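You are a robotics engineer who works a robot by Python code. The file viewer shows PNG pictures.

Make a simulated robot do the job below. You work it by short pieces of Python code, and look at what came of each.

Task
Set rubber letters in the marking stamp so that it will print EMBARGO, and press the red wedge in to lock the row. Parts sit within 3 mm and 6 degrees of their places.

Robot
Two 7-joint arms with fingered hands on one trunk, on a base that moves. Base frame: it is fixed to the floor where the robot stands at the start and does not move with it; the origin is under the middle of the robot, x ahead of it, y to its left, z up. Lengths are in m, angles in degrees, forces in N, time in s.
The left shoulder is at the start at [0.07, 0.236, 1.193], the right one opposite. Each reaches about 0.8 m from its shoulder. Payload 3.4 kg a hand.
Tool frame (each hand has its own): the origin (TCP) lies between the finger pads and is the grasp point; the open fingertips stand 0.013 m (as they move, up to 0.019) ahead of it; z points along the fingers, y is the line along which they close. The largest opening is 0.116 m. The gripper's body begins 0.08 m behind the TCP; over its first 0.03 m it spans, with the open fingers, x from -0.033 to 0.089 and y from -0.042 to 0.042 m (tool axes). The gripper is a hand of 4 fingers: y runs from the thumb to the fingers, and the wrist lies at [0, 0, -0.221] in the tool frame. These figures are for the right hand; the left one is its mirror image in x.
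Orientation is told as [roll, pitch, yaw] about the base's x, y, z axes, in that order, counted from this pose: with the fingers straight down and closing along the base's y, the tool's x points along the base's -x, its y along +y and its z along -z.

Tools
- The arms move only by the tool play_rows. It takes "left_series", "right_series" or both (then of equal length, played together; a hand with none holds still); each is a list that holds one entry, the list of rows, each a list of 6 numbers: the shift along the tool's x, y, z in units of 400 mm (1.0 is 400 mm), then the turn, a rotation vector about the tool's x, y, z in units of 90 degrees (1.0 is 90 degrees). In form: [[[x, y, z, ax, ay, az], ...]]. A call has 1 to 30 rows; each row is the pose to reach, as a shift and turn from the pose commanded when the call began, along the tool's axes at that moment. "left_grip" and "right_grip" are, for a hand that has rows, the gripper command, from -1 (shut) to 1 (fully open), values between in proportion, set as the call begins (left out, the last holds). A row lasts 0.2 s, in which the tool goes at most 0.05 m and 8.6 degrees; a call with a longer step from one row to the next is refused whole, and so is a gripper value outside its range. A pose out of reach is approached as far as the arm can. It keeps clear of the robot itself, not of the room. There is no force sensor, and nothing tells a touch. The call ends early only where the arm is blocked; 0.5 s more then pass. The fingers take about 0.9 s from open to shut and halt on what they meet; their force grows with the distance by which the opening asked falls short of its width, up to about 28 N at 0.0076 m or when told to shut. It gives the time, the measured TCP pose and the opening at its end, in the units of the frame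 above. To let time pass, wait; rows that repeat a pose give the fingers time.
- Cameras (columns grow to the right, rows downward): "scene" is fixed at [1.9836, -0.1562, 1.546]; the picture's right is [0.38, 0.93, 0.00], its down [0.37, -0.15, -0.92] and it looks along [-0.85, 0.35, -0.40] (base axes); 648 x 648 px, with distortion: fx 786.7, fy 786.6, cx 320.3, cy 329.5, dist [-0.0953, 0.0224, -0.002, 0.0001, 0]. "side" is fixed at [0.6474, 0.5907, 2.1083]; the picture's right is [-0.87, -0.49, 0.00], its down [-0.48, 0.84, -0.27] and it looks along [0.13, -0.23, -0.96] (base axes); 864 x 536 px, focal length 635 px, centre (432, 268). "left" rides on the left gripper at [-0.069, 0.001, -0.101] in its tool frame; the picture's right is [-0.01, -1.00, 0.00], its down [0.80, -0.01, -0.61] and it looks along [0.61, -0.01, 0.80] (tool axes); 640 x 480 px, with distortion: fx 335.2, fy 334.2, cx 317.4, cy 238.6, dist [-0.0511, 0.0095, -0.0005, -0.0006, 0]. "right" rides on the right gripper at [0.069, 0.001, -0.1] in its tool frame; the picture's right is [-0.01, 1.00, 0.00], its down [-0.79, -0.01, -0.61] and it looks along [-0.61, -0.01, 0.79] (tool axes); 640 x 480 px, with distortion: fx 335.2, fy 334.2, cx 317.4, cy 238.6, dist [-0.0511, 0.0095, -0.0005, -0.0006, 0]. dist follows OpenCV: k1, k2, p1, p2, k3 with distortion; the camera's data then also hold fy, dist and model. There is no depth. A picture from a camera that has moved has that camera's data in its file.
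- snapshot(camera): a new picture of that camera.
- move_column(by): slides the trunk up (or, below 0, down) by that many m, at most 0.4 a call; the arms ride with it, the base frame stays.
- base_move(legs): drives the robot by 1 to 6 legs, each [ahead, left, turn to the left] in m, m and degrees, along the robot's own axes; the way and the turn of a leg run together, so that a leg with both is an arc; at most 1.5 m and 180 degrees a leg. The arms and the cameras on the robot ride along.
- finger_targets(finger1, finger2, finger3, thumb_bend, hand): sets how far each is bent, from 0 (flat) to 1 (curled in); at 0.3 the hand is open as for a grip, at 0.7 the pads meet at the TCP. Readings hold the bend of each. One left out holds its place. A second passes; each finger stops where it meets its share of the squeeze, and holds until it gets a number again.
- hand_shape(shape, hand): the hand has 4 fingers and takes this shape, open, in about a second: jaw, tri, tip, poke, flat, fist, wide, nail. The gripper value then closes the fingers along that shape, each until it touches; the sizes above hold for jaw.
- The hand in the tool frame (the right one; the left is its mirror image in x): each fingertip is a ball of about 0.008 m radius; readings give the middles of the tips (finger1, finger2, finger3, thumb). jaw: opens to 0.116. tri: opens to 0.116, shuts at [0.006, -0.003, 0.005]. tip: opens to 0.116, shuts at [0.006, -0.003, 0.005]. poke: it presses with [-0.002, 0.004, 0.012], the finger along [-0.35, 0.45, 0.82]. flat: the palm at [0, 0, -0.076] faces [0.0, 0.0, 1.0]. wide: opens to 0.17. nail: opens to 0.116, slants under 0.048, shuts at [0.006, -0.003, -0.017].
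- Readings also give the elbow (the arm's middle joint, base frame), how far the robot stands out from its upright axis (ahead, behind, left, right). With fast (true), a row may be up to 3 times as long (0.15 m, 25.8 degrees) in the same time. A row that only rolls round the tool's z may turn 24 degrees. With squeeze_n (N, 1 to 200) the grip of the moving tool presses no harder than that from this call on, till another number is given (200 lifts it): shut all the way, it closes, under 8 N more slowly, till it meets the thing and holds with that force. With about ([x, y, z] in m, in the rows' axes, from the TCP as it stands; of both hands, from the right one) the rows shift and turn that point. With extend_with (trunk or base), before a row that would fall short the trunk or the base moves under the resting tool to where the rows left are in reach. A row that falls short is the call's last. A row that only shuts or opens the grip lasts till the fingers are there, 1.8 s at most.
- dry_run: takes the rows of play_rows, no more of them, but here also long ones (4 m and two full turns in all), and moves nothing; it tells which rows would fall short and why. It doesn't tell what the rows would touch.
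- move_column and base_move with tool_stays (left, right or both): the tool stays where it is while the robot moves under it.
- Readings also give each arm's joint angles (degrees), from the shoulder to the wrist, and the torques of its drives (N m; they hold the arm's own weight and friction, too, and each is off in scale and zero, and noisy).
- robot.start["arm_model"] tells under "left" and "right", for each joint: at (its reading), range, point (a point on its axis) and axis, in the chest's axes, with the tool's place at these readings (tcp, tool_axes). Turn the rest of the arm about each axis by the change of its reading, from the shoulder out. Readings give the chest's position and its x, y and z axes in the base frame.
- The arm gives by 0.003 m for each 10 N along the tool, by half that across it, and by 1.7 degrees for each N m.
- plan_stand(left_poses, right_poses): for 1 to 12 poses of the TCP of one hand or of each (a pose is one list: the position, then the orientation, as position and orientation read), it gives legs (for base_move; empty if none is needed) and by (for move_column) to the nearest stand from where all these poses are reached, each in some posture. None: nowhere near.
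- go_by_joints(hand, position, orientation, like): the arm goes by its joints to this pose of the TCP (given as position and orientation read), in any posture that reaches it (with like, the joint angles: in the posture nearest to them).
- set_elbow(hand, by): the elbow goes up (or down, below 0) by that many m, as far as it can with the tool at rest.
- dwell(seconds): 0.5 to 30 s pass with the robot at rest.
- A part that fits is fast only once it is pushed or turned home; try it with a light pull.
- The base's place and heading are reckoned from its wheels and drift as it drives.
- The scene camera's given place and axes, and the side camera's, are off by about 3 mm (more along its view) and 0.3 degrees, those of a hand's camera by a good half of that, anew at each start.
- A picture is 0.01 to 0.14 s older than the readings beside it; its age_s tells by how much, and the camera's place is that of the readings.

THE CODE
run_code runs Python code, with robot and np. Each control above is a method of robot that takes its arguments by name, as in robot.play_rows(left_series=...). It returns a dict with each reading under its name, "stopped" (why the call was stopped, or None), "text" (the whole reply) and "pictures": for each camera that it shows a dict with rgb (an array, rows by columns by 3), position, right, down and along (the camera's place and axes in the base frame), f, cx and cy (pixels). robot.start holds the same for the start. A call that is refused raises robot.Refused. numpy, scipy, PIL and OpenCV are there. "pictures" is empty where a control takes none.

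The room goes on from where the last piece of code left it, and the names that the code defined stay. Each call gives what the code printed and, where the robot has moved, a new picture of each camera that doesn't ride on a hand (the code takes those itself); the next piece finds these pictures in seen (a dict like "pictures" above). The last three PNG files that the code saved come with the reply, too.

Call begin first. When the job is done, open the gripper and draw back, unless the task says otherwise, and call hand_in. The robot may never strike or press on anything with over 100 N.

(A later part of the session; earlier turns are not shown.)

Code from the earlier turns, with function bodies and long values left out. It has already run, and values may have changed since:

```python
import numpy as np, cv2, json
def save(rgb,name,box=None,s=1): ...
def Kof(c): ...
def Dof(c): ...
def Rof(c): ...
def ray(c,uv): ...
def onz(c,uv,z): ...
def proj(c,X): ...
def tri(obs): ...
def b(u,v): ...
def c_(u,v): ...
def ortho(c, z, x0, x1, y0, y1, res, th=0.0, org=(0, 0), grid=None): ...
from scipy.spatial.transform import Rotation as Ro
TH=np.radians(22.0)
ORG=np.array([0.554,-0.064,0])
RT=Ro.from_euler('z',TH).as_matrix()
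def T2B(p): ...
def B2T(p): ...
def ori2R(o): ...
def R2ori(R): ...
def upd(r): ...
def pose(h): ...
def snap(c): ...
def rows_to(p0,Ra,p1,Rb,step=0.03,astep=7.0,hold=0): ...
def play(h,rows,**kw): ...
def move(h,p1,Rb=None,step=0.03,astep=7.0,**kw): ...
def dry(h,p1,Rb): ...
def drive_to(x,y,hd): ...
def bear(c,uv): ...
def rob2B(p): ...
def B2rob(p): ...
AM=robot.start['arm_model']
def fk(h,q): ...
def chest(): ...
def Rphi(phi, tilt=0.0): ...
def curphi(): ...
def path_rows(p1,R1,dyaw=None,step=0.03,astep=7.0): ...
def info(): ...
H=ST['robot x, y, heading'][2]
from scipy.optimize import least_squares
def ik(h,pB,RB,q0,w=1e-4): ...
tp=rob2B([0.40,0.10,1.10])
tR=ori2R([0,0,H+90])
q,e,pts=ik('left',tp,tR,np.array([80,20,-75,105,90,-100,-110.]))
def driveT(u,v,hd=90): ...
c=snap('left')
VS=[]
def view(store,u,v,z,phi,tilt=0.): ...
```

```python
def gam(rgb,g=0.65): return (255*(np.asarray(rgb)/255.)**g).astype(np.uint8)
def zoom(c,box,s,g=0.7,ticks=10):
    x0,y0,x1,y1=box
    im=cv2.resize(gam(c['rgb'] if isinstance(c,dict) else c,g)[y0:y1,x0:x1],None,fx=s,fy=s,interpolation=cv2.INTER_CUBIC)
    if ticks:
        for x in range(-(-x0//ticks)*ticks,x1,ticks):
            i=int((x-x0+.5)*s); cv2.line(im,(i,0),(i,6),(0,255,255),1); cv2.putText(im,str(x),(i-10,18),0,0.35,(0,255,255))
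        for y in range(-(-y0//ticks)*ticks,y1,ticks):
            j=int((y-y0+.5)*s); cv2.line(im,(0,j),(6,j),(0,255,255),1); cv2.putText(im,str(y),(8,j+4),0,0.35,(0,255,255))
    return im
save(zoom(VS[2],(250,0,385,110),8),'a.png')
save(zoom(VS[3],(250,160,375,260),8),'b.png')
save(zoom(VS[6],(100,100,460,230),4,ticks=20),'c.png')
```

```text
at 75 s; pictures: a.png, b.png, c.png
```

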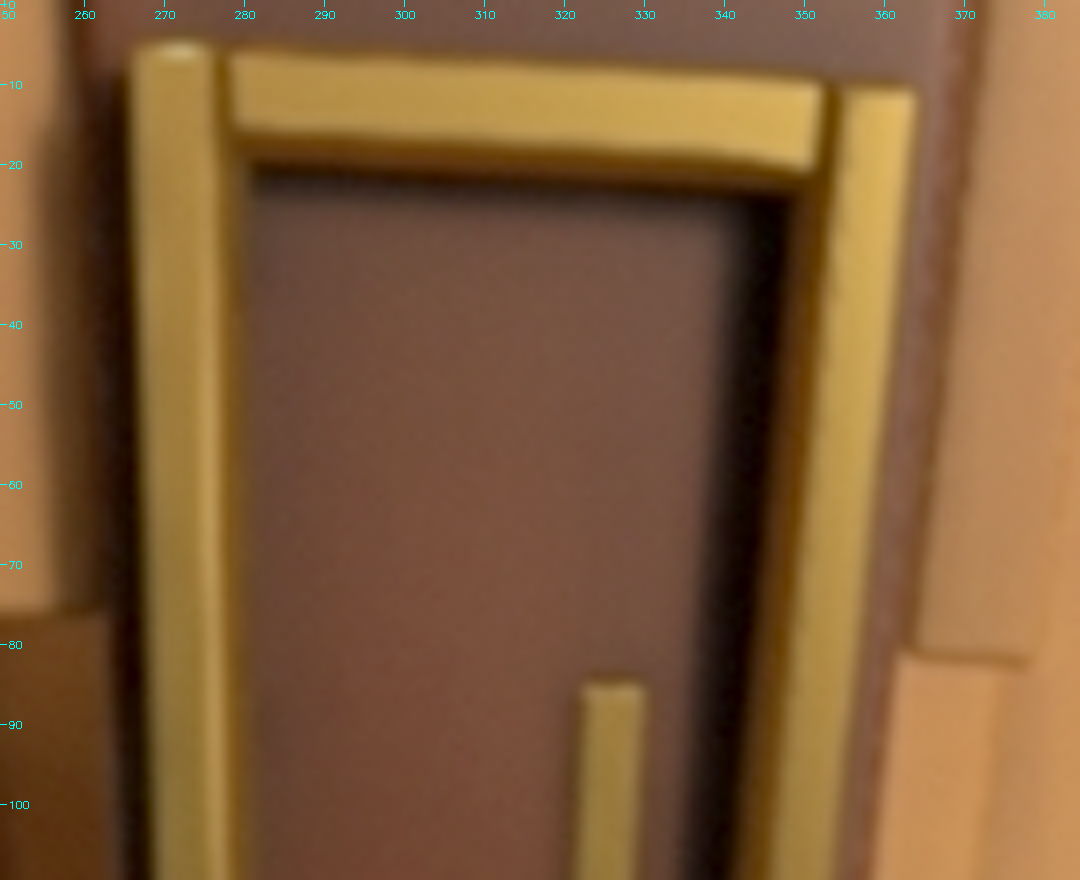

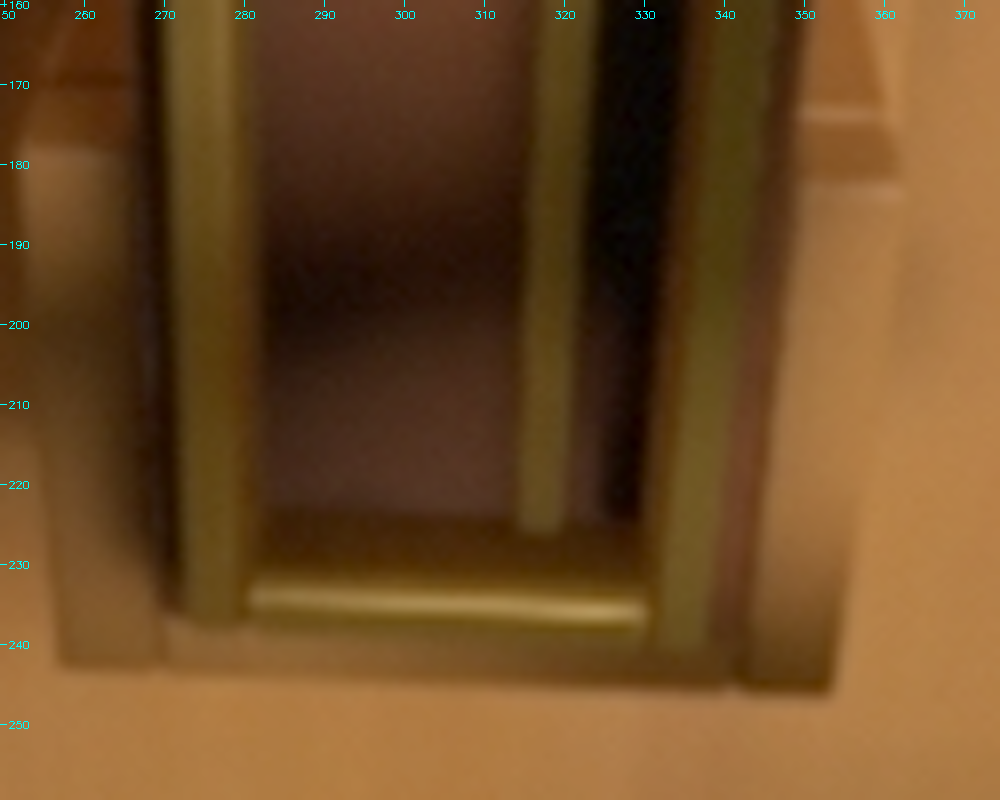

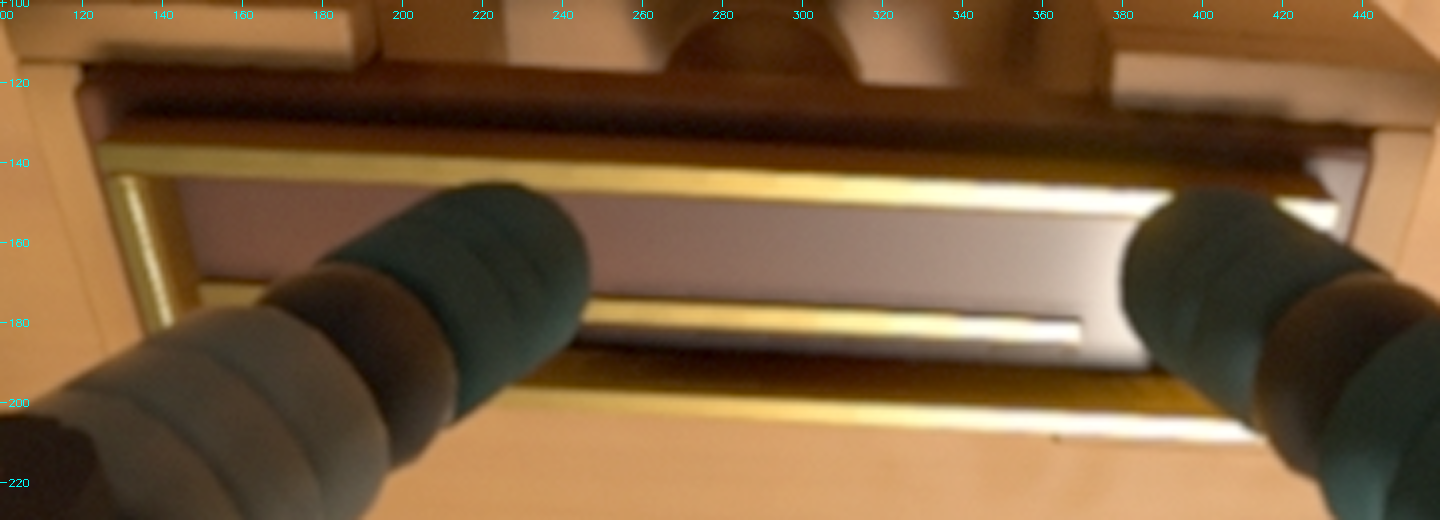

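```python
def pad(ims,axis=1):
    if axis==1:
        h=max(i.shape[0] for i in ims); return np.hstack([np.pad(i,((0,h-i.shape[0]),(0,4),(0,0))) for i in ims])
    w=max(i.shape[1] for i in ims); return np.vstack([np.pad(i,((0,4),(0,w-i.shape[1]),(0,0))) for i in ims])
save(pad([pad([zoom(VS[0],(250,75,340,145),6),zoom(VS[0],(250,255,340,295),6)],0),pad([zoom(VS[1],(265,125,365,195),6),zoom(VS[1],(265,315,365,355),6),zoom(VS[2],(265,275,365,315),6)],0)]),'a.png')
save(pad([pad([zoom(VS[4],(215,85,325,165),6),zoom(VS[4],(335,285,425,335),6)],0),pad([zoom(VS[5],(345,70,435,165),6),zoom(VS[5],(180,250,270,305),6)],0)]),'b.png')
save(zoom(VS[7],(300,150,400,235),7),'c.png')
```

```text
at 75 s; pictures: a.png, b.png, c.png
```

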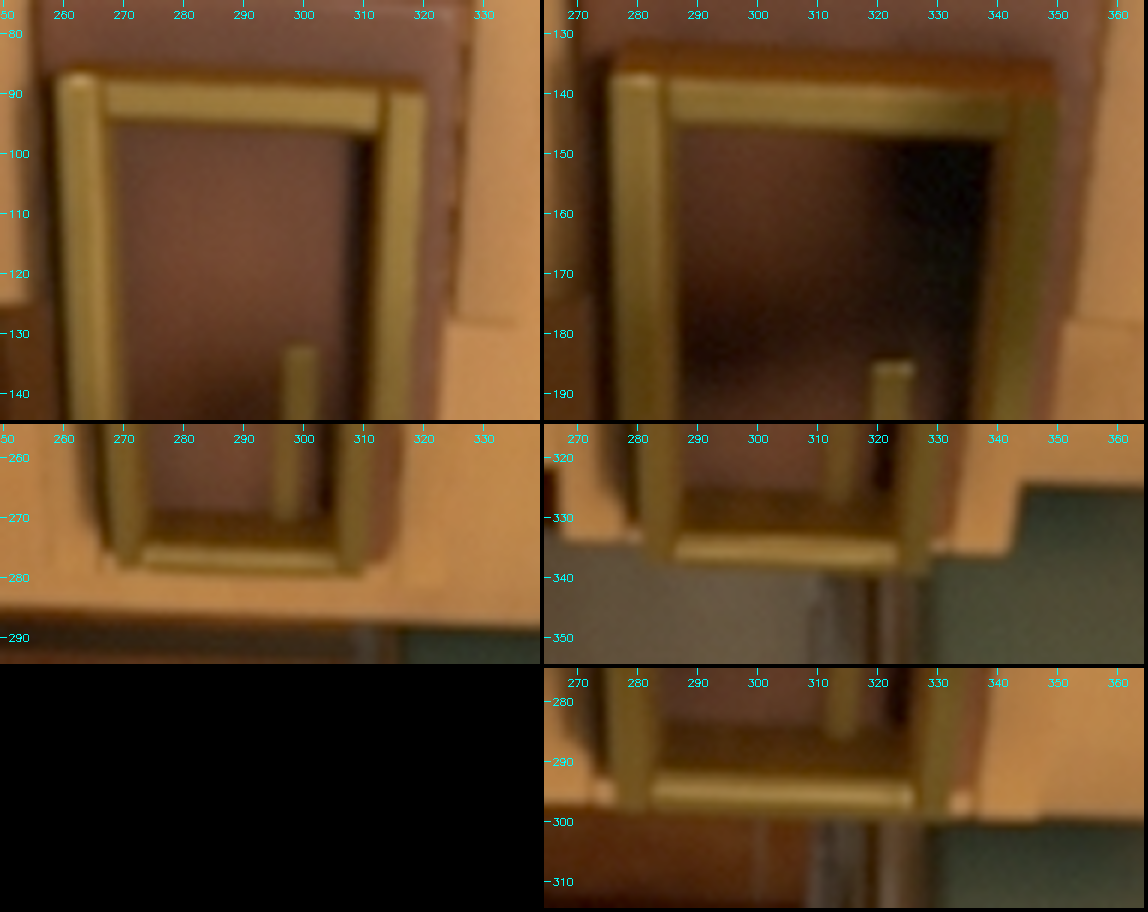

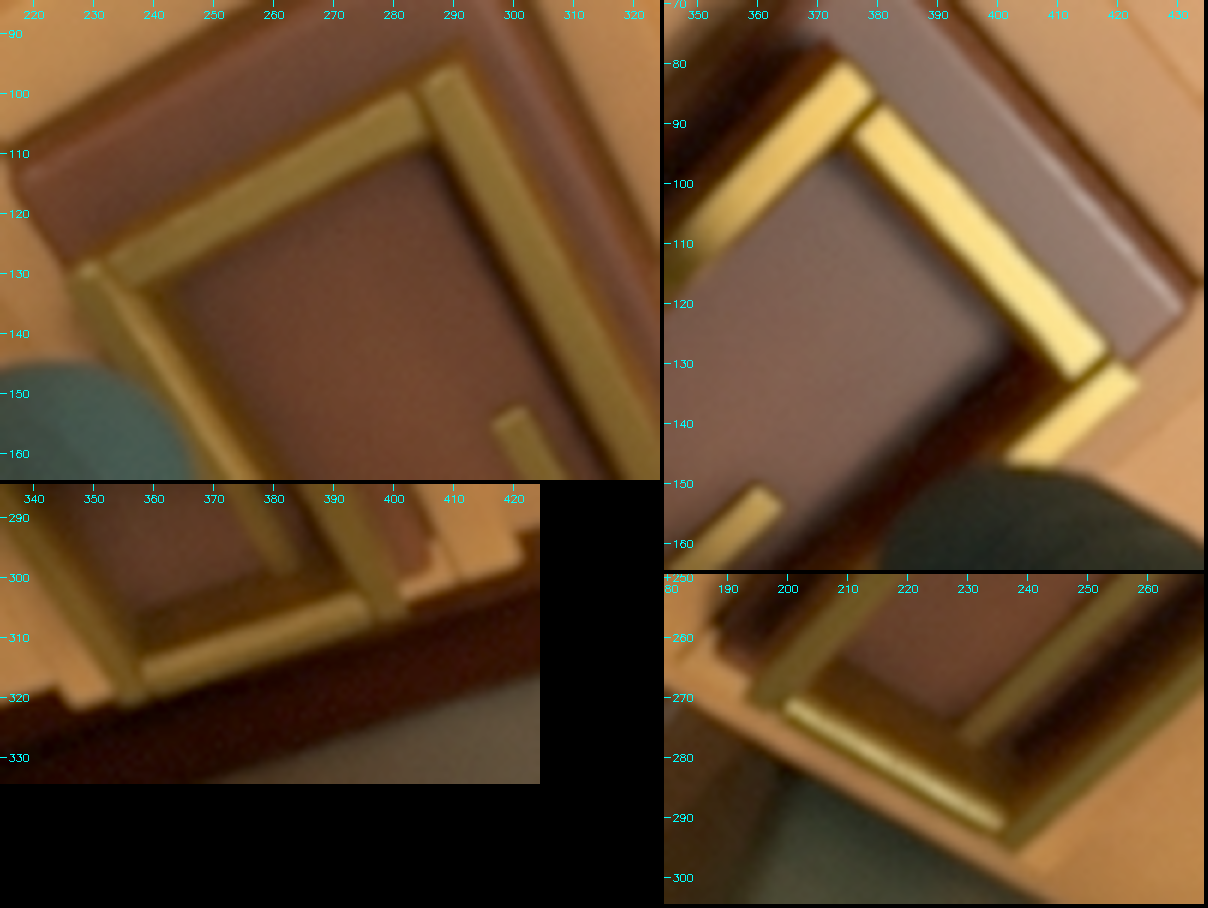

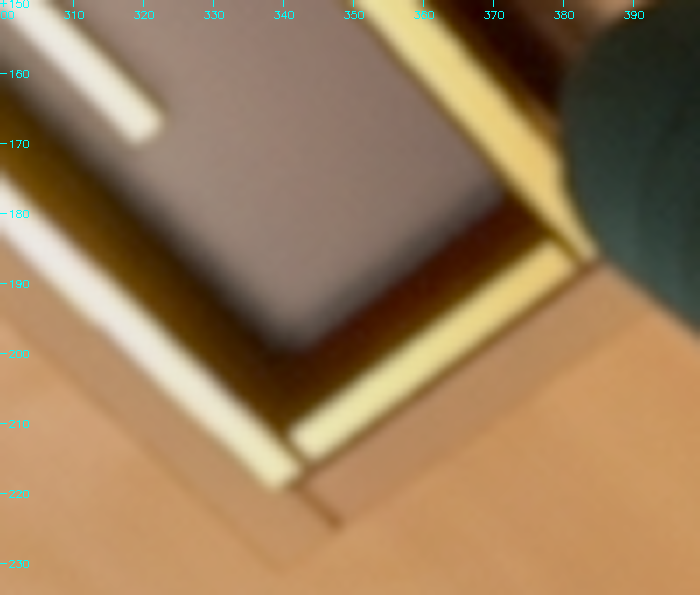

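```python
clk=[dict(A=(258.5,86.5),B=(320.5,89.3),a=(267,94.7),b=(313,97.2),D=(269,278.6),C=(310,280),r0=(299.6,132.3),r1=(296.8,270.2)),
dict(A=(275.3,136.3),B=(350,140),a=(285.3,145),b=(341,148.5),D=(281,337.6),C=(328.5,339.7),r0=(322.7,184.7)),
dict(A=(265.5,4.7),B=(364.3,10.3),a=(278.3,16.5),b=(352.3,21.5),D=(276.3,298.3),C=(332,300.5),r0=(326,84.7),r1=(314,286.3),fa=(281,21),fb=(348,24.5)),
dict(D=(272.7,238),C=(337.5,240.8),r1=(316.8,226.2),fd=(282.5,223)),
dict(A=(226.3,128.7),B=(290.5,94.2),a=(238,133.3),b=(286,107.7),D=(355,322),C=(402.7,305.7),r0=(299.3,153.5),r1=(382,299.3)),
dict(A=(374.5,78.7),B=(424.3,133.3),a=(375.2,91.2),b=(413.6,133.6),D=(193,271),C=(237.5,296),r0=(362,152),r1=(230,277.5),fa=(372.5,95)),
dict(D=(124.5,134.7),A=(434,150),r0=(369.5,182),r1=(149.3,172.8)),
dict(B=(339,220.5),b=(340,211.5),a=(378.8,183),r0=(321,168.7),fb=(340.5,200.5))]
# nominal camera in tool frame, averaged
Ts=[(v['tcp'][1].T@(np.array(v['position'])-v['tcp'][0]), v['tcp'][1].T@Rof(v).T) for v in VS]
print(np.array([t[0] for t in Ts])); print(np.array([Ro.from_matrix(t[1]).as_rotvec(degrees=True) for t in Ts]))
CT0=np.mean([t[0] for t in Ts],0); CR0=Ro.from_matrix([t[1] for t in Ts]).mean().as_matrix()
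KL,DL=Kof(VS[0]),Dof(VS[0])
def pcam(Y):
    Y=np.atleast_2d(Y); x=Y[:,0]/Y[:,2];y=Y[:,1]/Y[:,2];k=DL;r2=x*x+y*y; rad=1+k[0]*r2+k[1]*r2*r2
    xd=x*rad+2*k[2]*x*y+k[3]*(r2+2*x*x); yd=y*rad+k[2]*(r2+2*y*y)+2*k[3]*x*y
    return np.c_[KL[0,0]*xd+KL[0,2],KL[1,1]*yd+KL[1,2]]
def rv(w): return Ro.from_rotvec(w,degrees=True).as_matrix()
def toolpose(c):  # from the camera data (more digits than the readings)
    R=Rof(c).T@CR0.T; return np.array(c['position'])-R@CT0,R
def spts(g):
    L,W,t,rx,ry,rz,dp=g
    return dict(A=[-L/2,-W/2,0],B=[-L/2,W/2,0],C=[L/2,W/2,0],D=[L/2,-W/2,0],a=[-L/2+t,-W/2+t,0],b=[-L/2+t,W/2-t,0],r0=[rx,ry,rz],r1=[L/2-t,ry,rz],
      fa=[-L/2+t,-W/2+t,-dp],fb=[-L/2+t,W/2-t,-dp],fd=[L/2-t,-W/2+t,-dp])
def res(x,split=False):
    sp=x[0:3]/1000;sR=rv([0,0,x[3]+22]);g=x[4:11]/1000;ct=CT0+x[11:14]/1000;cR=CR0@rv(x[14:17]);P=spts(g);out=[]
    for i,v in enumerate(VS):
        d=x[17+6*i:23+6*i];p,R=toolpose(v);p=p+d[:3]/1000;R=rv(d[3:])@R
        X=np.array([P[k] for k in clk[i]])@sR.T+sp
        Y=((X-p)@R-ct)@cR
        out.append((pcam(Y)-np.array(list(clk[i].values()))).ravel()/0.4)
    pri=np.r_[x[11:14]/2,x[14:17]/0.2,(x[17:].reshape(-1,6)/np.array([.3,.3,.3,.07,.07,.07])).ravel()]
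    if split: return out
    return np.r_[np.concatenate(out),pri]
x0=np.r_[T2B([0.894,0.093,0.949])*1000,0,141,31,3,-45,6,-6,8,np.zeros(6+6*len(VS))]
s=least_squares(res,x0); x=s.x; sd_=np.sqrt(np.diag(np.linalg.inv(s.jac.T@s.jac)))
print('stamp',B2T(x[:3]/1000),x[3],'geo',x[4:11],'cam',x[11:17]); print(sd_[:17]); print(x[17:].reshape(-1,6)); print([np.round(np.abs(o*0.4).max(),2) for o in res(x,True)])
xs_fit=x.copy()
```

```text
[[-0.0688  0.0016 -0.1015]
 [-0.0708  0.001  -0.1015]
 [-0.0694  0.0006 -0.1002]
 [-0.0683  0.0008 -0.1009]
 [-0.0692  0.0015 -0.1008]
 [-0.068  -0.001  -0.1014]
 [-0.0691 -0.001  -0.1022]
 [-0.0675 -0.0001 -0.1015]]
[[-29.0446  29.3124 -87.1907]
 [-29.1912  29.6323 -86.9096]
 [-29.0884  29.5043 -87.0954]
 [-29.1204  29.324  -87.0865]
 [-29.2261  29.4632 -86.9352]
 [-29.0266  29.5263 -86.9216]
 [-29.3056  29.4815 -86.9656]
 [-29.1943  29.4942 -87.0257]]
stamp [0.9049 0.0908 0.9509] -2.461210667642012 geo [141.9963  32.599    4.0719 -44.8285   5.4717  -6.6536   6.9661] cam [ 0.7372 -2.2575 -0.0921  0.2523 -0.1667  0.0089]
[0.1951 0.1683 2.1362 0.1543 0.6438 0.1703 0.0454 0.217  0.076  0.1523 0.2798 0.4218 0.3795 1.9979 0.099  0.1273 0.1432]
[[ 0.1367  0.562   0.0745  0.0646 -0.0447 -0.0067]
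 [-0.0419  1.1032  0.1152  0.0283  0.0084 -0.0155]
 [ 0.165  -0.5275  0.2424 -0.022   0.0185 -0.0802]
 [-0.333   0.775  -0.0943  0.0163  0.01    0.0411]
 [-0.6779 -0.851  -0.0299 -0.0711  0.1039  0.0767]
 [ 1.1688 -0.7029  0.1331 -0.0315 -0.0857  0.0397]
 [-0.2809 -0.1791 -0.2337 -0.0358  0.0639 -0.0765]
 [-0.1367 -0.1798 -0.2072  0.0028  0.017   0.0052]]
[np.float64(0.98), np.float64(0.91), np.float64(3.15), np.float64(0.8), np.float64(1.55), np.float64(4.97), np.float64(0.77), np.float64(2.96)]
at 75 s; pictures: none, as the robot has not moved
```

```python
def res(x,split=False):
    sp=x[0:3]/1000;sR=rv([0,0,x[3]+22])@rv([x[-2],x[-1],0]);g=x[4:11]/1000;ct=CT0+x[11:14]/1000;cR=CR0@rv(x[14:17]);P=spts(g);out=[]
    for i,v in enumerate(VS):
        d=x[17+6*i:23+6*i];p,R=toolpose(v);p=p+d[:3]/1000;R=rv(d[3:])@R
        X=np.array([P[k] for k in clk[i]])@sR.T+sp
        Y=((X-p)@R-ct)@cR
        out.append((pcam(Y)-np.array(list(clk[i].values()))).ravel()/0.4)
    pri=np.r_[x[11:14]/2,x[14:17]/0.2,(x[17:-2].reshape(-1,6)/np.array([.8,.8,.8,.12,.12,.12])).ravel(),x[-2:]/1.0]
    if split: return out
    return np.r_[np.concatenate(out),pri]
s=least_squares(res,np.r_[x0,0,0],loss='soft_l1'); x=s.x
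print('stamp',B2T(x[:3]/1000),x[3],x[-2:],'geo',x[4:11],'cam',x[11:17]); print(x[17:-2].reshape(-1,6))
for i,o in enumerate(res(x,True)): print(i,{k:tuple(np.round(e*0.4,1).tolist()) for k,e in zip(clk[i],o.reshape(-1,2))})
print([v['age_s'] for v in VS])
a=[snap('left') for i in range(3)]; print([b_['position'] for b_ in a])
```

```text
stamp [0.905  0.0908 0.9514] -2.3508750884432303 [ 0.5887 -0.4279] geo [141.5433  32.5396   3.9203 -44.5587   5.3879  -6.8737   8.0981] cam [ 0.2152 -1.8955 -0.0208  0.0086 -0.0601 -0.0322]
[[ 0.0236  0.5049  0.1394  0.0505 -0.0507 -0.0029]
 [ 0.0341  1.2061  0.1608 -0.0041 -0.0001 -0.0254]
 [ 0.3799 -0.3912  0.3884  0.0048  0.0015 -0.1209]
 [-0.3918  1.0723  0.0257  0.0045  0.0065  0.0095]
 [-0.6763 -0.7521  0.1571 -0.0395  0.0943  0.0417]
 [ 1.4605 -0.6174  0.2517  0.0045 -0.0504  0.0598]
 [-0.0705 -0.0575 -0.396  -0.0265  0.0162 -0.0018]
 [-0.1675 -0.3104 -1.5334  0.0034 -0.0011  0.003 ]]
0 {'A': (1.1, 0.1), 'B': (-0.3, 0.5), 'a': (0.2, -0.2), 'b': (-0.4, -0.3), 'D': (-0.3, -0.1), 'C': (0.2, 0.5), 'r0': (0.1, -0.2), 'r1': (0.1, 0.1)}
1 {'A': (0.5, -0.1), 'B': (0.7, 0.0), 'a': (-0.4, 0.3), 'b': (-0.1, -0.4), 'D': (0.1, 0.1), 'C': (-0.2, -0.1), 'r0': (-0.4, 0.2)}
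2 {'A': (0.9, -0.3), 'B': (-0.4, -0.1), 'a': (0.1, 2.1), 'b': (-1.2, 1.3), 'D': (-0.2, -0.1), 'C': (0.1, -0.1), 'r0': (0.2, 0.9), 'r1': (-0.1, 0.2), 'fa': (-0.3, -3.9), 'fb': (1.4, -3.4)}
3 {'D': (0.3, 0.1), 'C': (0.2, 0.3), 'r1': (-0.1, -0.3), 'fd': (-0.2, -0.1)}
4 {'A': (-1.1, 1.3), 'B': (0.1, -0.1), 'a': (-0.2, 0.5), 'b': (1.0, -0.4), 'D': (-0.1, -1.3), 'C': (-0.2, 0.2), 'r0': (-0.0, -0.2), 'r1': (0.5, -0.0)}
5 {'A': (1.0, 0.1), 'B': (0.2, -0.2), 'a': (-0.5, 1.9), 'b': (-1.6, -0.1), 'D': (-0.2, -0.4), 'C': (1.1, 1.2), 'r0': (0.4, 0.2), 'r1': (-0.2, 0.0), 'fa': (-0.4, -6.3)}
6 {'D': (-0.3, 0.2), 'A': (0.0, -0.0), 'r0': (-0.1, 0.1), 'r1': (0.6, -0.5)}
7 {'B': (0.3, -0.5), 'b': (0.2, -0.2), 'a': (-0.6, 0.0), 'r0': (0.5, 0.1), 'fb': (-1.3, 2.8)}
[0.092, 0.079, 0.1, 0.07, 0.076, 0.086, 0.095, 0.086]
[array([1.386 , 0.3244, 1.1014]), array([1.386 , 0.3244, 1.1014]), array([1.386 , 0.3244, 1.1014])]
at 75 s; pictures: none, as the robot has not moved
```

```python
def spts(g):
    L,W,t,rx,ry,rz,dp,t2,t3=g
    return dict(A=[-L/2,-W/2,0],B=[-L/2,W/2,0],C=[L/2,W/2,0],D=[L/2,-W/2,0],a=[-L/2+t2,-W/2+t,0],b=[-L/2+t2,W/2-t,0],r0=[rx,ry,rz],r1=[L/2-t,ry,rz],
      fa=[-L/2+t3,-W/2+t,-dp],fb=[-L/2+t3,W/2-t,-dp],fd=[L/2-t,-W/2+t,-dp])
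def res(x,split=False):
    sp=x[0:3]/1000;sR=rv([0,0,x[3]+22])@rv([x[-2],x[-1],0]);g=np.r_[x[4:11],x[-4:-2]]/1000;ct=CT0+x[11:14]/1000;cR=CR0@rv(x[14:17]);P=spts(g);out=[]
    for i,v in enumerate(VS):
        d=x[17+6*i:23+6*i];p,R=toolpose(v);p=p+d[:3]/1000;R=rv(d[3:])@R
        X=np.array([P[k] for k in clk[i]])@sR.T+sp
        Y=((X-p)@R-ct)@cR
        out.append((pcam(Y)-np.array(list(clk[i].values()))).ravel()/0.4)
    pri=np.r_[x[11:14]/2,x[14:17]/0.2,(x[17:-4].reshape(-1,6)/np.array([.8,.8,.8,.12,.12,.12])).ravel(),x[-2:]/0.3]
    if split: return out
    return np.r_[np.concatenate(out),pri]
s=least_squares(res,np.r_[x0,4,6,0,0],loss='soft_l1'); x=s.x
print('stamp',B2T(x[:3]/1000),x[3],x[-2:],'geo',x[4:11],x[-4:-2],'cam',x[11:17]); print(x[17:-4].reshape(-1,6))
for i,o in enumerate(res(x,True)): print(i,{k:tuple(np.round(e*0.4,1).tolist()) for k,e in zip(clk[i],o.reshape(-1,2))})
xs_fit=x.copy()
```

```text
stamp [0.9052 0.0908 0.9515] -2.3229396872571537 [ 0.3013 -0.1714] geo [141.6732  32.5799   4.0309 -44.7384   5.4287  -6.7458   8.0979] [3.6351 5.1842] cam [ 0.3951 -2.0014 -0.0152  0.0315 -0.0815 -0.0449]
[[-0.0209  0.5017  0.1351  0.0474 -0.0534  0.0207]
 [ 0.1181  1.2077  0.0556 -0.0091  0.0042 -0.004 ]
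 [ 0.4544 -0.3442  0.2224  0.0037 -0.013  -0.0992]
 [-0.4486  1.1049 -0.0172  0.0021  0.0076  0.0138]
 [-0.7418 -0.7645  0.2033 -0.0457  0.1239  0.0862]
 [ 1.3987 -0.5936  0.2572 -0.0008 -0.055   0.0199]
 [-0.0197 -0.1304 -0.1516 -0.0291  0.0297 -0.0458]
 [-0.2407 -0.2816 -1.2814 -0.0037 -0.0022 -0.0105]]
0 {'A': (0.9, 0.3), 'B': (-0.3, 0.7), 'a': (0.2, -0.5), 'b': (-0.6, -0.6), 'D': (-0.3, -0.0), 'C': (0.2, 0.4), 'r0': (0.0, -0.2), 'r1': (0.2, 0.0)}
1 {'A': (0.3, 0.1), 'B': (0.9, 0.2), 'a': (-0.3, -0.1), 'b': (-0.1, -0.8), 'D': (0.1, 0.2), 'C': (-0.1, -0.3), 'r0': (-0.4, 0.3)}
2 {'A': (0.5, -0.7), 'B': (-0.2, -0.5), 'a': (0.1, 0.8), 'b': (-1.3, 0.0), 'D': (-0.2, -0.0), 'C': (0.1, -0.2), 'r0': (0.2, 0.6), 'r1': (-0.1, 0.2), 'fa': (-0.4, -0.2), 'fb': (0.7, 0.2)}
3 {'D': (0.3, 0.2), 'C': (0.1, 0.2), 'r1': (-0.2, -0.3), 'fd': (-0.1, -0.1)}
4 {'A': (-1.2, 1.7), 'B': (0.2, 0.1), 'a': (-0.4, 0.2), 'b': (0.6, -0.6), 'D': (-0.1, -1.2), 'C': (-0.1, 0.1), 'r0': (-0.1, -0.1), 'r1': (0.6, -0.0)}
5 {'A': (0.7, 0.2), 'B': (0.2, -0.0), 'a': (-0.1, 1.7), 'b': (-1.4, -0.6), 'D': (-0.4, -0.4), 'C': (1.0, 1.0), 'r0': (0.5, 0.2), 'r1': (-0.2, -0.0), 'fa': (-2.7, -3.9)}
6 {'D': (-0.4, 0.1), 'A': (-0.1, 0.0), 'r0': (0.1, 0.2), 'r1': (0.7, -0.6)}
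7 {'B': (0.1, -0.8), 'b': (0.5, -0.3), 'a': (-0.5, 0.2), 'r0': (0.5, -0.0), 'fb': (-2.7, 0.9)}
at 75 s; pictures: none, as the robot has not moved
```

```python
TH0,ORG0=TH,ORG.copy()
def setframe(pB,yawB,pT,yawT):
    global TH,ORG,RT
    TH=np.radians(yawB-yawT); RT=Ro.from_euler('z',TH).as_matrix()
    ORG=np.array([pB[0],pB[1],0])-RT@np.array([pT[0],pT[1],0]); print('frame',ORG,np.degrees(TH))
setframe(x[:3]/1000,22+x[3],[0.894,0.107],0.0)
CT=CT0+x[11:14]/1000; CR=CR0@rv(x[14:17])
move('left',T2B([0.80,0.09,1.06]),Rphi(-90)); info()
driveT(0.42,-0.30); info()
VW=[]
view(VW,0.311,0.10,0.96,-90); info()
save(VW[0]['rgb'],'a.png',s=1.6)
```

```text
frame [ 0.5535 -0.0425  0.    ] 19.677060312742846
t 76.9 TCP(T) [0.8001 0.0889 1.0594] phi -90.3 ori [0.2, 0.4, -70.6] q [65.7, 29.0, -74.3, 116.6, 71.8, -101.9, -9.7] elbow(T) [0.5089 0.0096 1.2275] chest z 1.3229
base [1.056, -0.1797, 109.4] 80.1
t 80.1 TCP(T) [0.375  0.0724 1.0594] phi -92.4 ori [0.1, 0.2, -72.7] q [65.7, 29.0, -74.3, 116.5, 71.9, -102.0, -9.7] elbow(T) [0.0806 0.0031 1.225 ] chest z 1.3235
t 81.7 TCP(T) [0.3103 0.0986 0.9603] phi -90.3 ori [0.0, 0.0, -70.6] q [56.8, 39.6, -79.1, 110.7, 62.6, -88.6, -21.3] elbow(T) [ 0.0359 -0.0321  1.2036] chest z 1.3235
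at 82 s; pictures: scene, side, a.png
```

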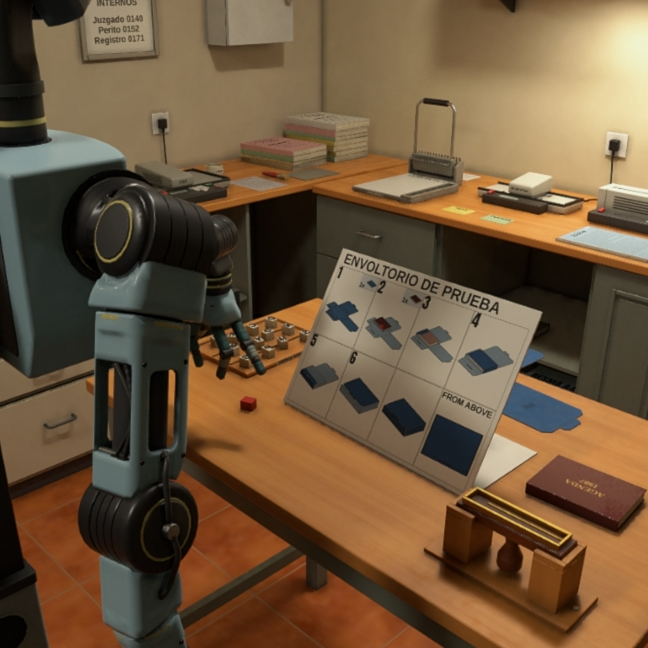

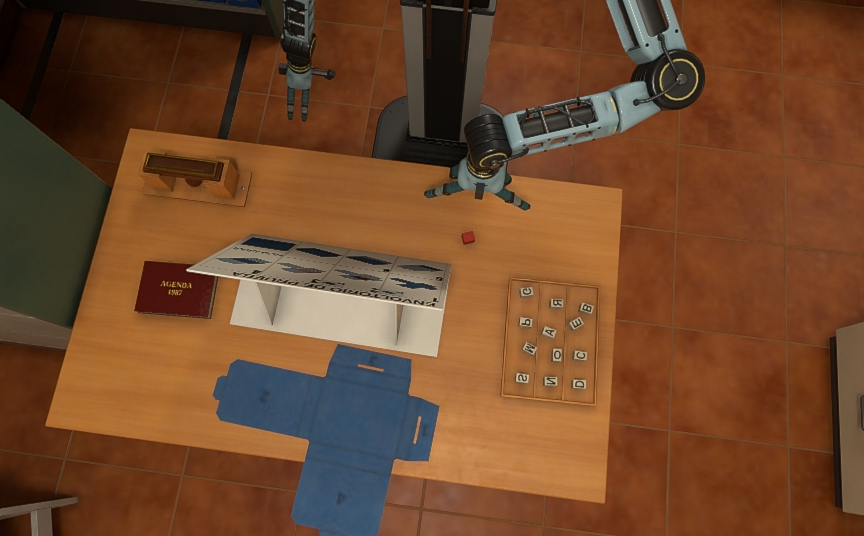

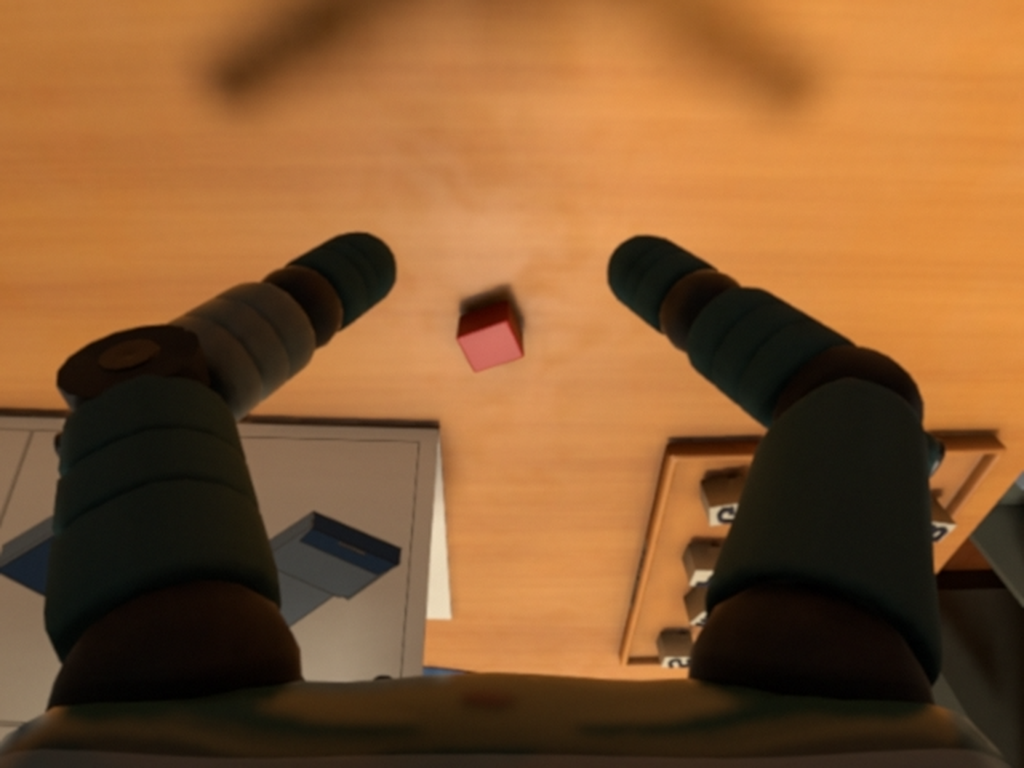

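```python
w=B2T(onz(VW[0],(307,218),0.868)); print(w)
def dirv(phi): return np.array([np.cos(np.radians(phi)),np.sin(np.radians(phi))])
for phi,off,z in [(-70,0.04,0.89),(-70,0.0,0.89),(-160,0.04,0.89),(-115,0.02,0.89)]:
    q=w[:2]+dirv(phi)*off; view(VW,q[0],q[1],z,phi); info()
ims=[]
for v in VW[1:]:
    u0,v0=proj(v,T2B([w[0],w[1],0.86]))[0].astype(int); ims.append(zoom(v,(u0-55,v0-55,u0+55,v0+55),5))
save(pad([pad(ims[:2]),pad(ims[2:])],0),'a.png')
```

```text
[0.3184 0.1604 0.868 ]
t 82.9 TCP(T) [0.3328 0.1245 0.8915] phi -69.7 ori [-0.1, 0.4, -50.0] q [50.9, 30.5, -79.8, 94.9, 55.5, -82.4, -5.9] elbow(T) [ 0.0749 -0.034   1.1687] chest z 1.323
t 84.0 TCP(T) [0.3178 0.1603 0.8884] phi -70.1 ori [0.1, -0.4, -50.4] q [52.6, 28.7, -78.0, 85.9, 58.4, -80.8, -13.8] elbow(T) [ 0.0835 -0.0215  1.1713] chest z 1.323
t 87.1 TCP(T) [0.2817 0.1467 0.8911] phi -160.1 ori [-0.1, 0.0, -140.4] q [60.9, 37.3, -90.4, 92.8, 65.1, -73.6, -100.5] elbow(T) [ 0.0477 -0.0231  1.2076] chest z 1.323
t 89.0 TCP(T) [0.3089 0.1416 0.8895] phi -114.9 ori [0.0, 0.0, -95.2] q [55.8, 32.9, -84.5, 91.8, 60.6, -77.9, -54.1] elbow(T) [ 0.064  -0.0253  1.1855] chest z 1.323
at 89 s; pictures: scene, side, a.png
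```

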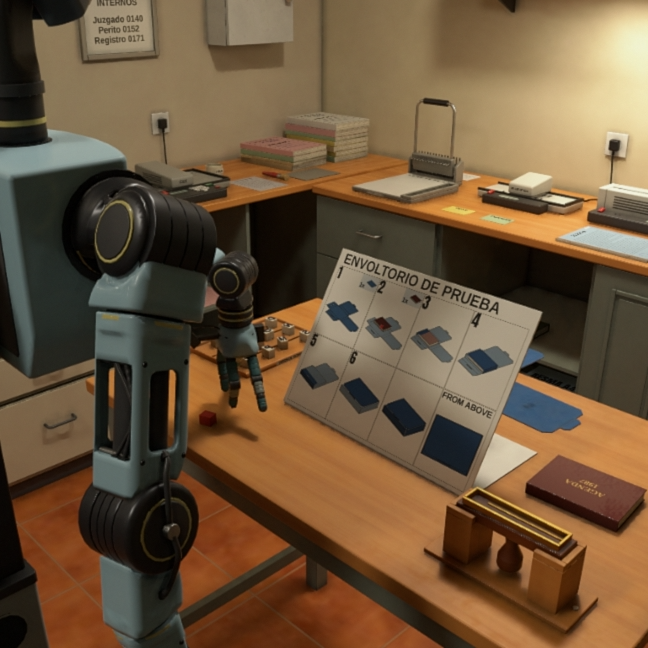

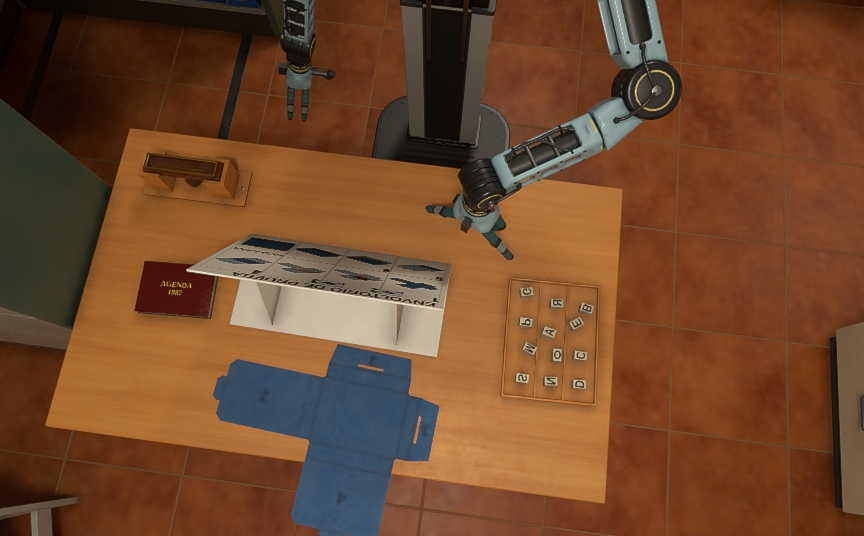

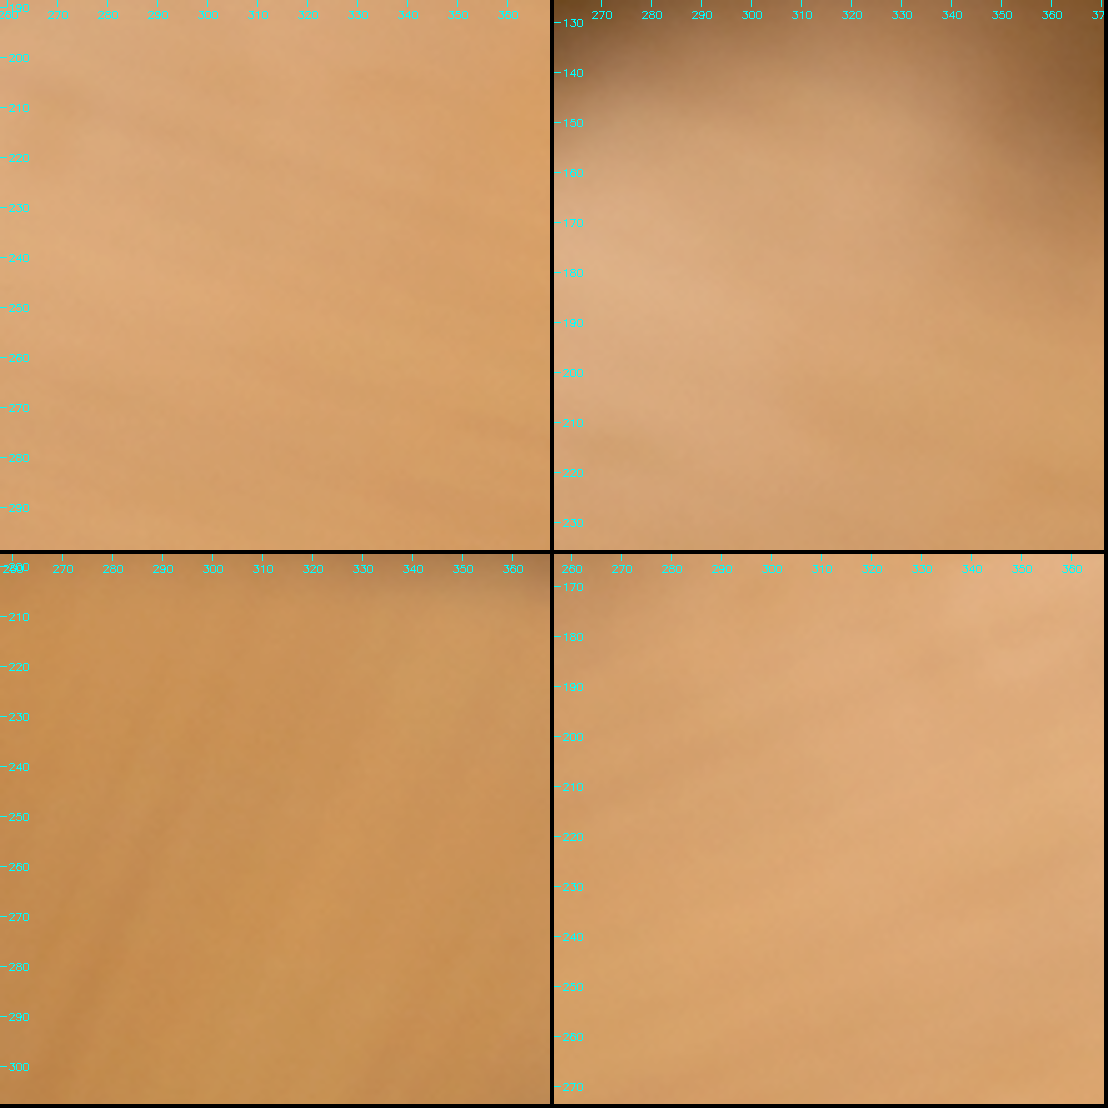

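```python
save(np.vstack([np.hstack([v['rgb'] for v in VW[1:3]]),np.hstack([v['rgb'] for v in VW[3:5]])]),'a.png')
s2=seen['scene']; save(zoom(s2,(160,340,300,450),7,ticks=20),'b.png')
print(B2T(onz(s2,(207,418),0.86)), RT.T@(onz(s2,(207,418),0.86)-ORG0), [v['age_s'] for v in VW])
for v in VW: print(B2T(v['position']),v['along'])
```

```text
[0.2935 0.0569 0.86  ] [0.3003 0.0773 0.86  ] [0.095, 0.097, 0.084, 0.099, 0.09]
[0.3115 0.0304 1.0623] [-0.2053  0.5703 -0.7954]
[0.3551 0.0597 0.9938] [-0.3965  0.4663 -0.7908]
[0.3412 0.0977 0.9901] [-0.3852  0.4606 -0.7996]
[0.2156 0.1233 0.9913] [ 0.4608  0.3931 -0.7957]
[0.2801 0.0809 0.9902] [ 0.0488  0.6051 -0.7946]
at 89 s; pictures: a.png, b.png
```

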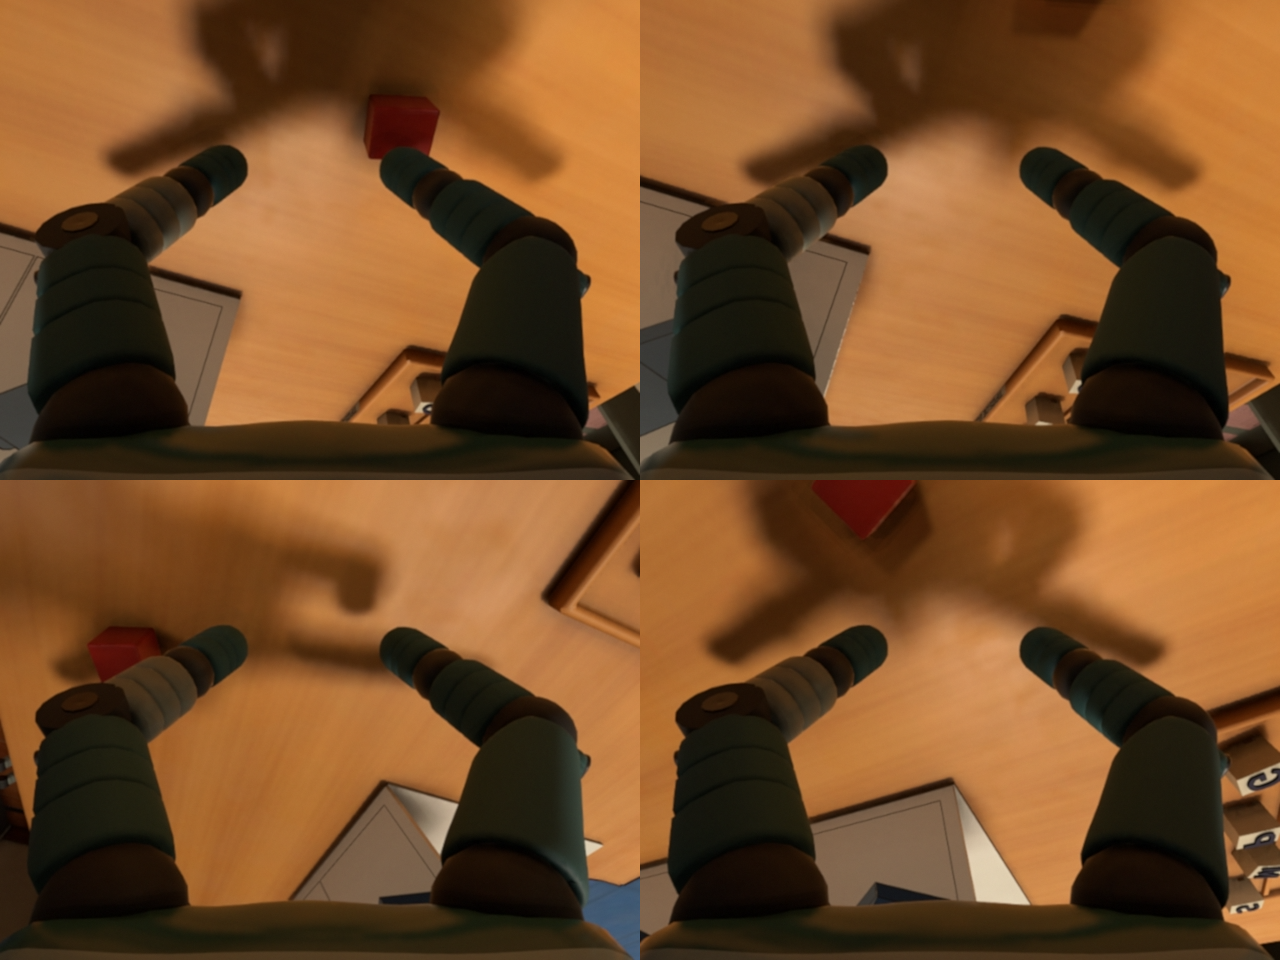

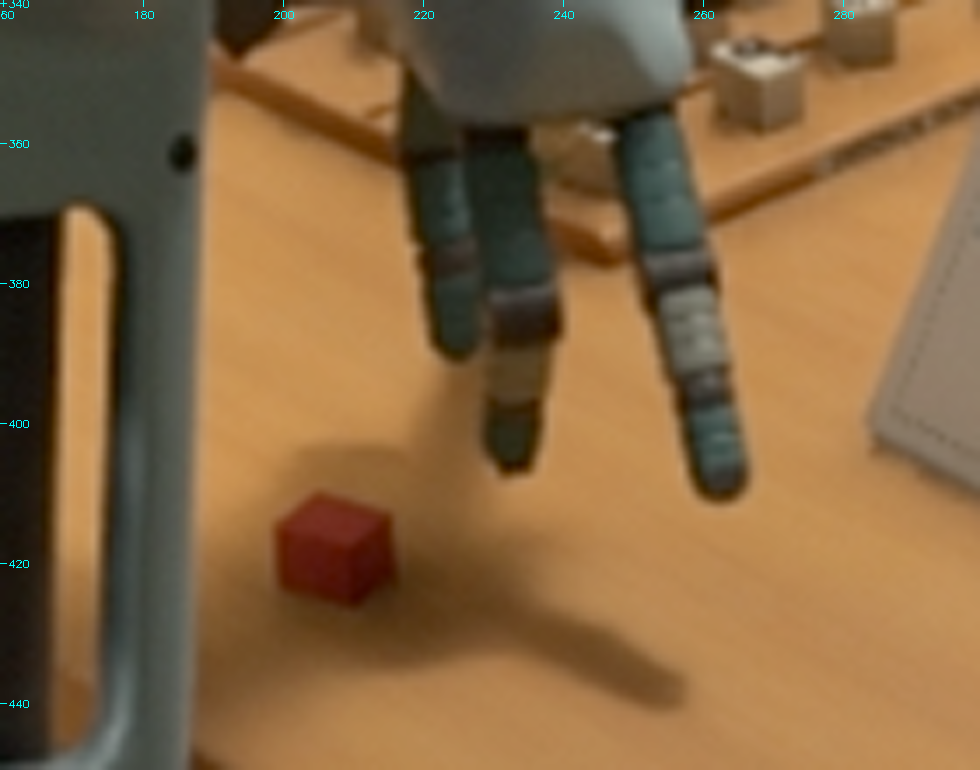

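```python
w=B2T(onz(VW[1],(403,128),0.868)); print(w)
move('left',T2B([0.31,0.14,0.93]))
VW=[]
for phi,off,z in [(-115,0.02,0.91),(-70,0.04,0.90),(-70,-0.02,0.90),(-160,0.04,0.90)]:
    q=w[:2]+dirv(phi)*off; view(VW,q[0],q[1],z,phi); info()
ims=[]
for v in VW:
    u0,v0=proj(v,T2B([w[0],w[1],0.86]))[0].astype(int); ims.append(zoom(v,(u0-55,v0-55,u0+55,v0+55),5))
save(pad([pad(ims[:2]),pad(ims[2:])],0),'a.png')
```

```text
[0.3092 0.0893 0.868 ]
t 91.3 TCP(T) [0.2989 0.0713 0.9102] phi -115.0 ori [0.0, 0.1, -95.3] q [54.6, 42.6, -86.7, 112.0, 57.7, -80.8, -43.5] elbow(T) [ 0.0234 -0.0472  1.1971] chest z 1.3227
t 93.2 TCP(T) [0.3249 0.0519 0.9004] phi -69.8 ori [0.1, 0.0, -50.1] q [46.1, 38.3, -80.9, 112.2, 51.4, -85.1, 3.0] elbow(T) [ 0.0417 -0.0564  1.165 ] chest z 1.3227
t 94.4 TCP(T) [0.3007 0.1085 0.901 ] phi -69.9 ori [0.2, -0.2, -50.2] q [50.0, 38.1, -79.1, 102.3, 56.6, -82.3, -6.3] elbow(T) [ 0.0433 -0.0466  1.176 ] chest z 1.3235
t 97.6 TCP(T) [0.2717 0.0761 0.9003] phi -160.3 ori [0.0, -0.1, -140.6] q [59.0, 46.5, -92.8, 111.1, 60.2, -75.0, -90.9] elbow(T) [ 0.0139 -0.0504  1.2124] chest z 1.3223
at 98 s; pictures: scene, side, a.png
```

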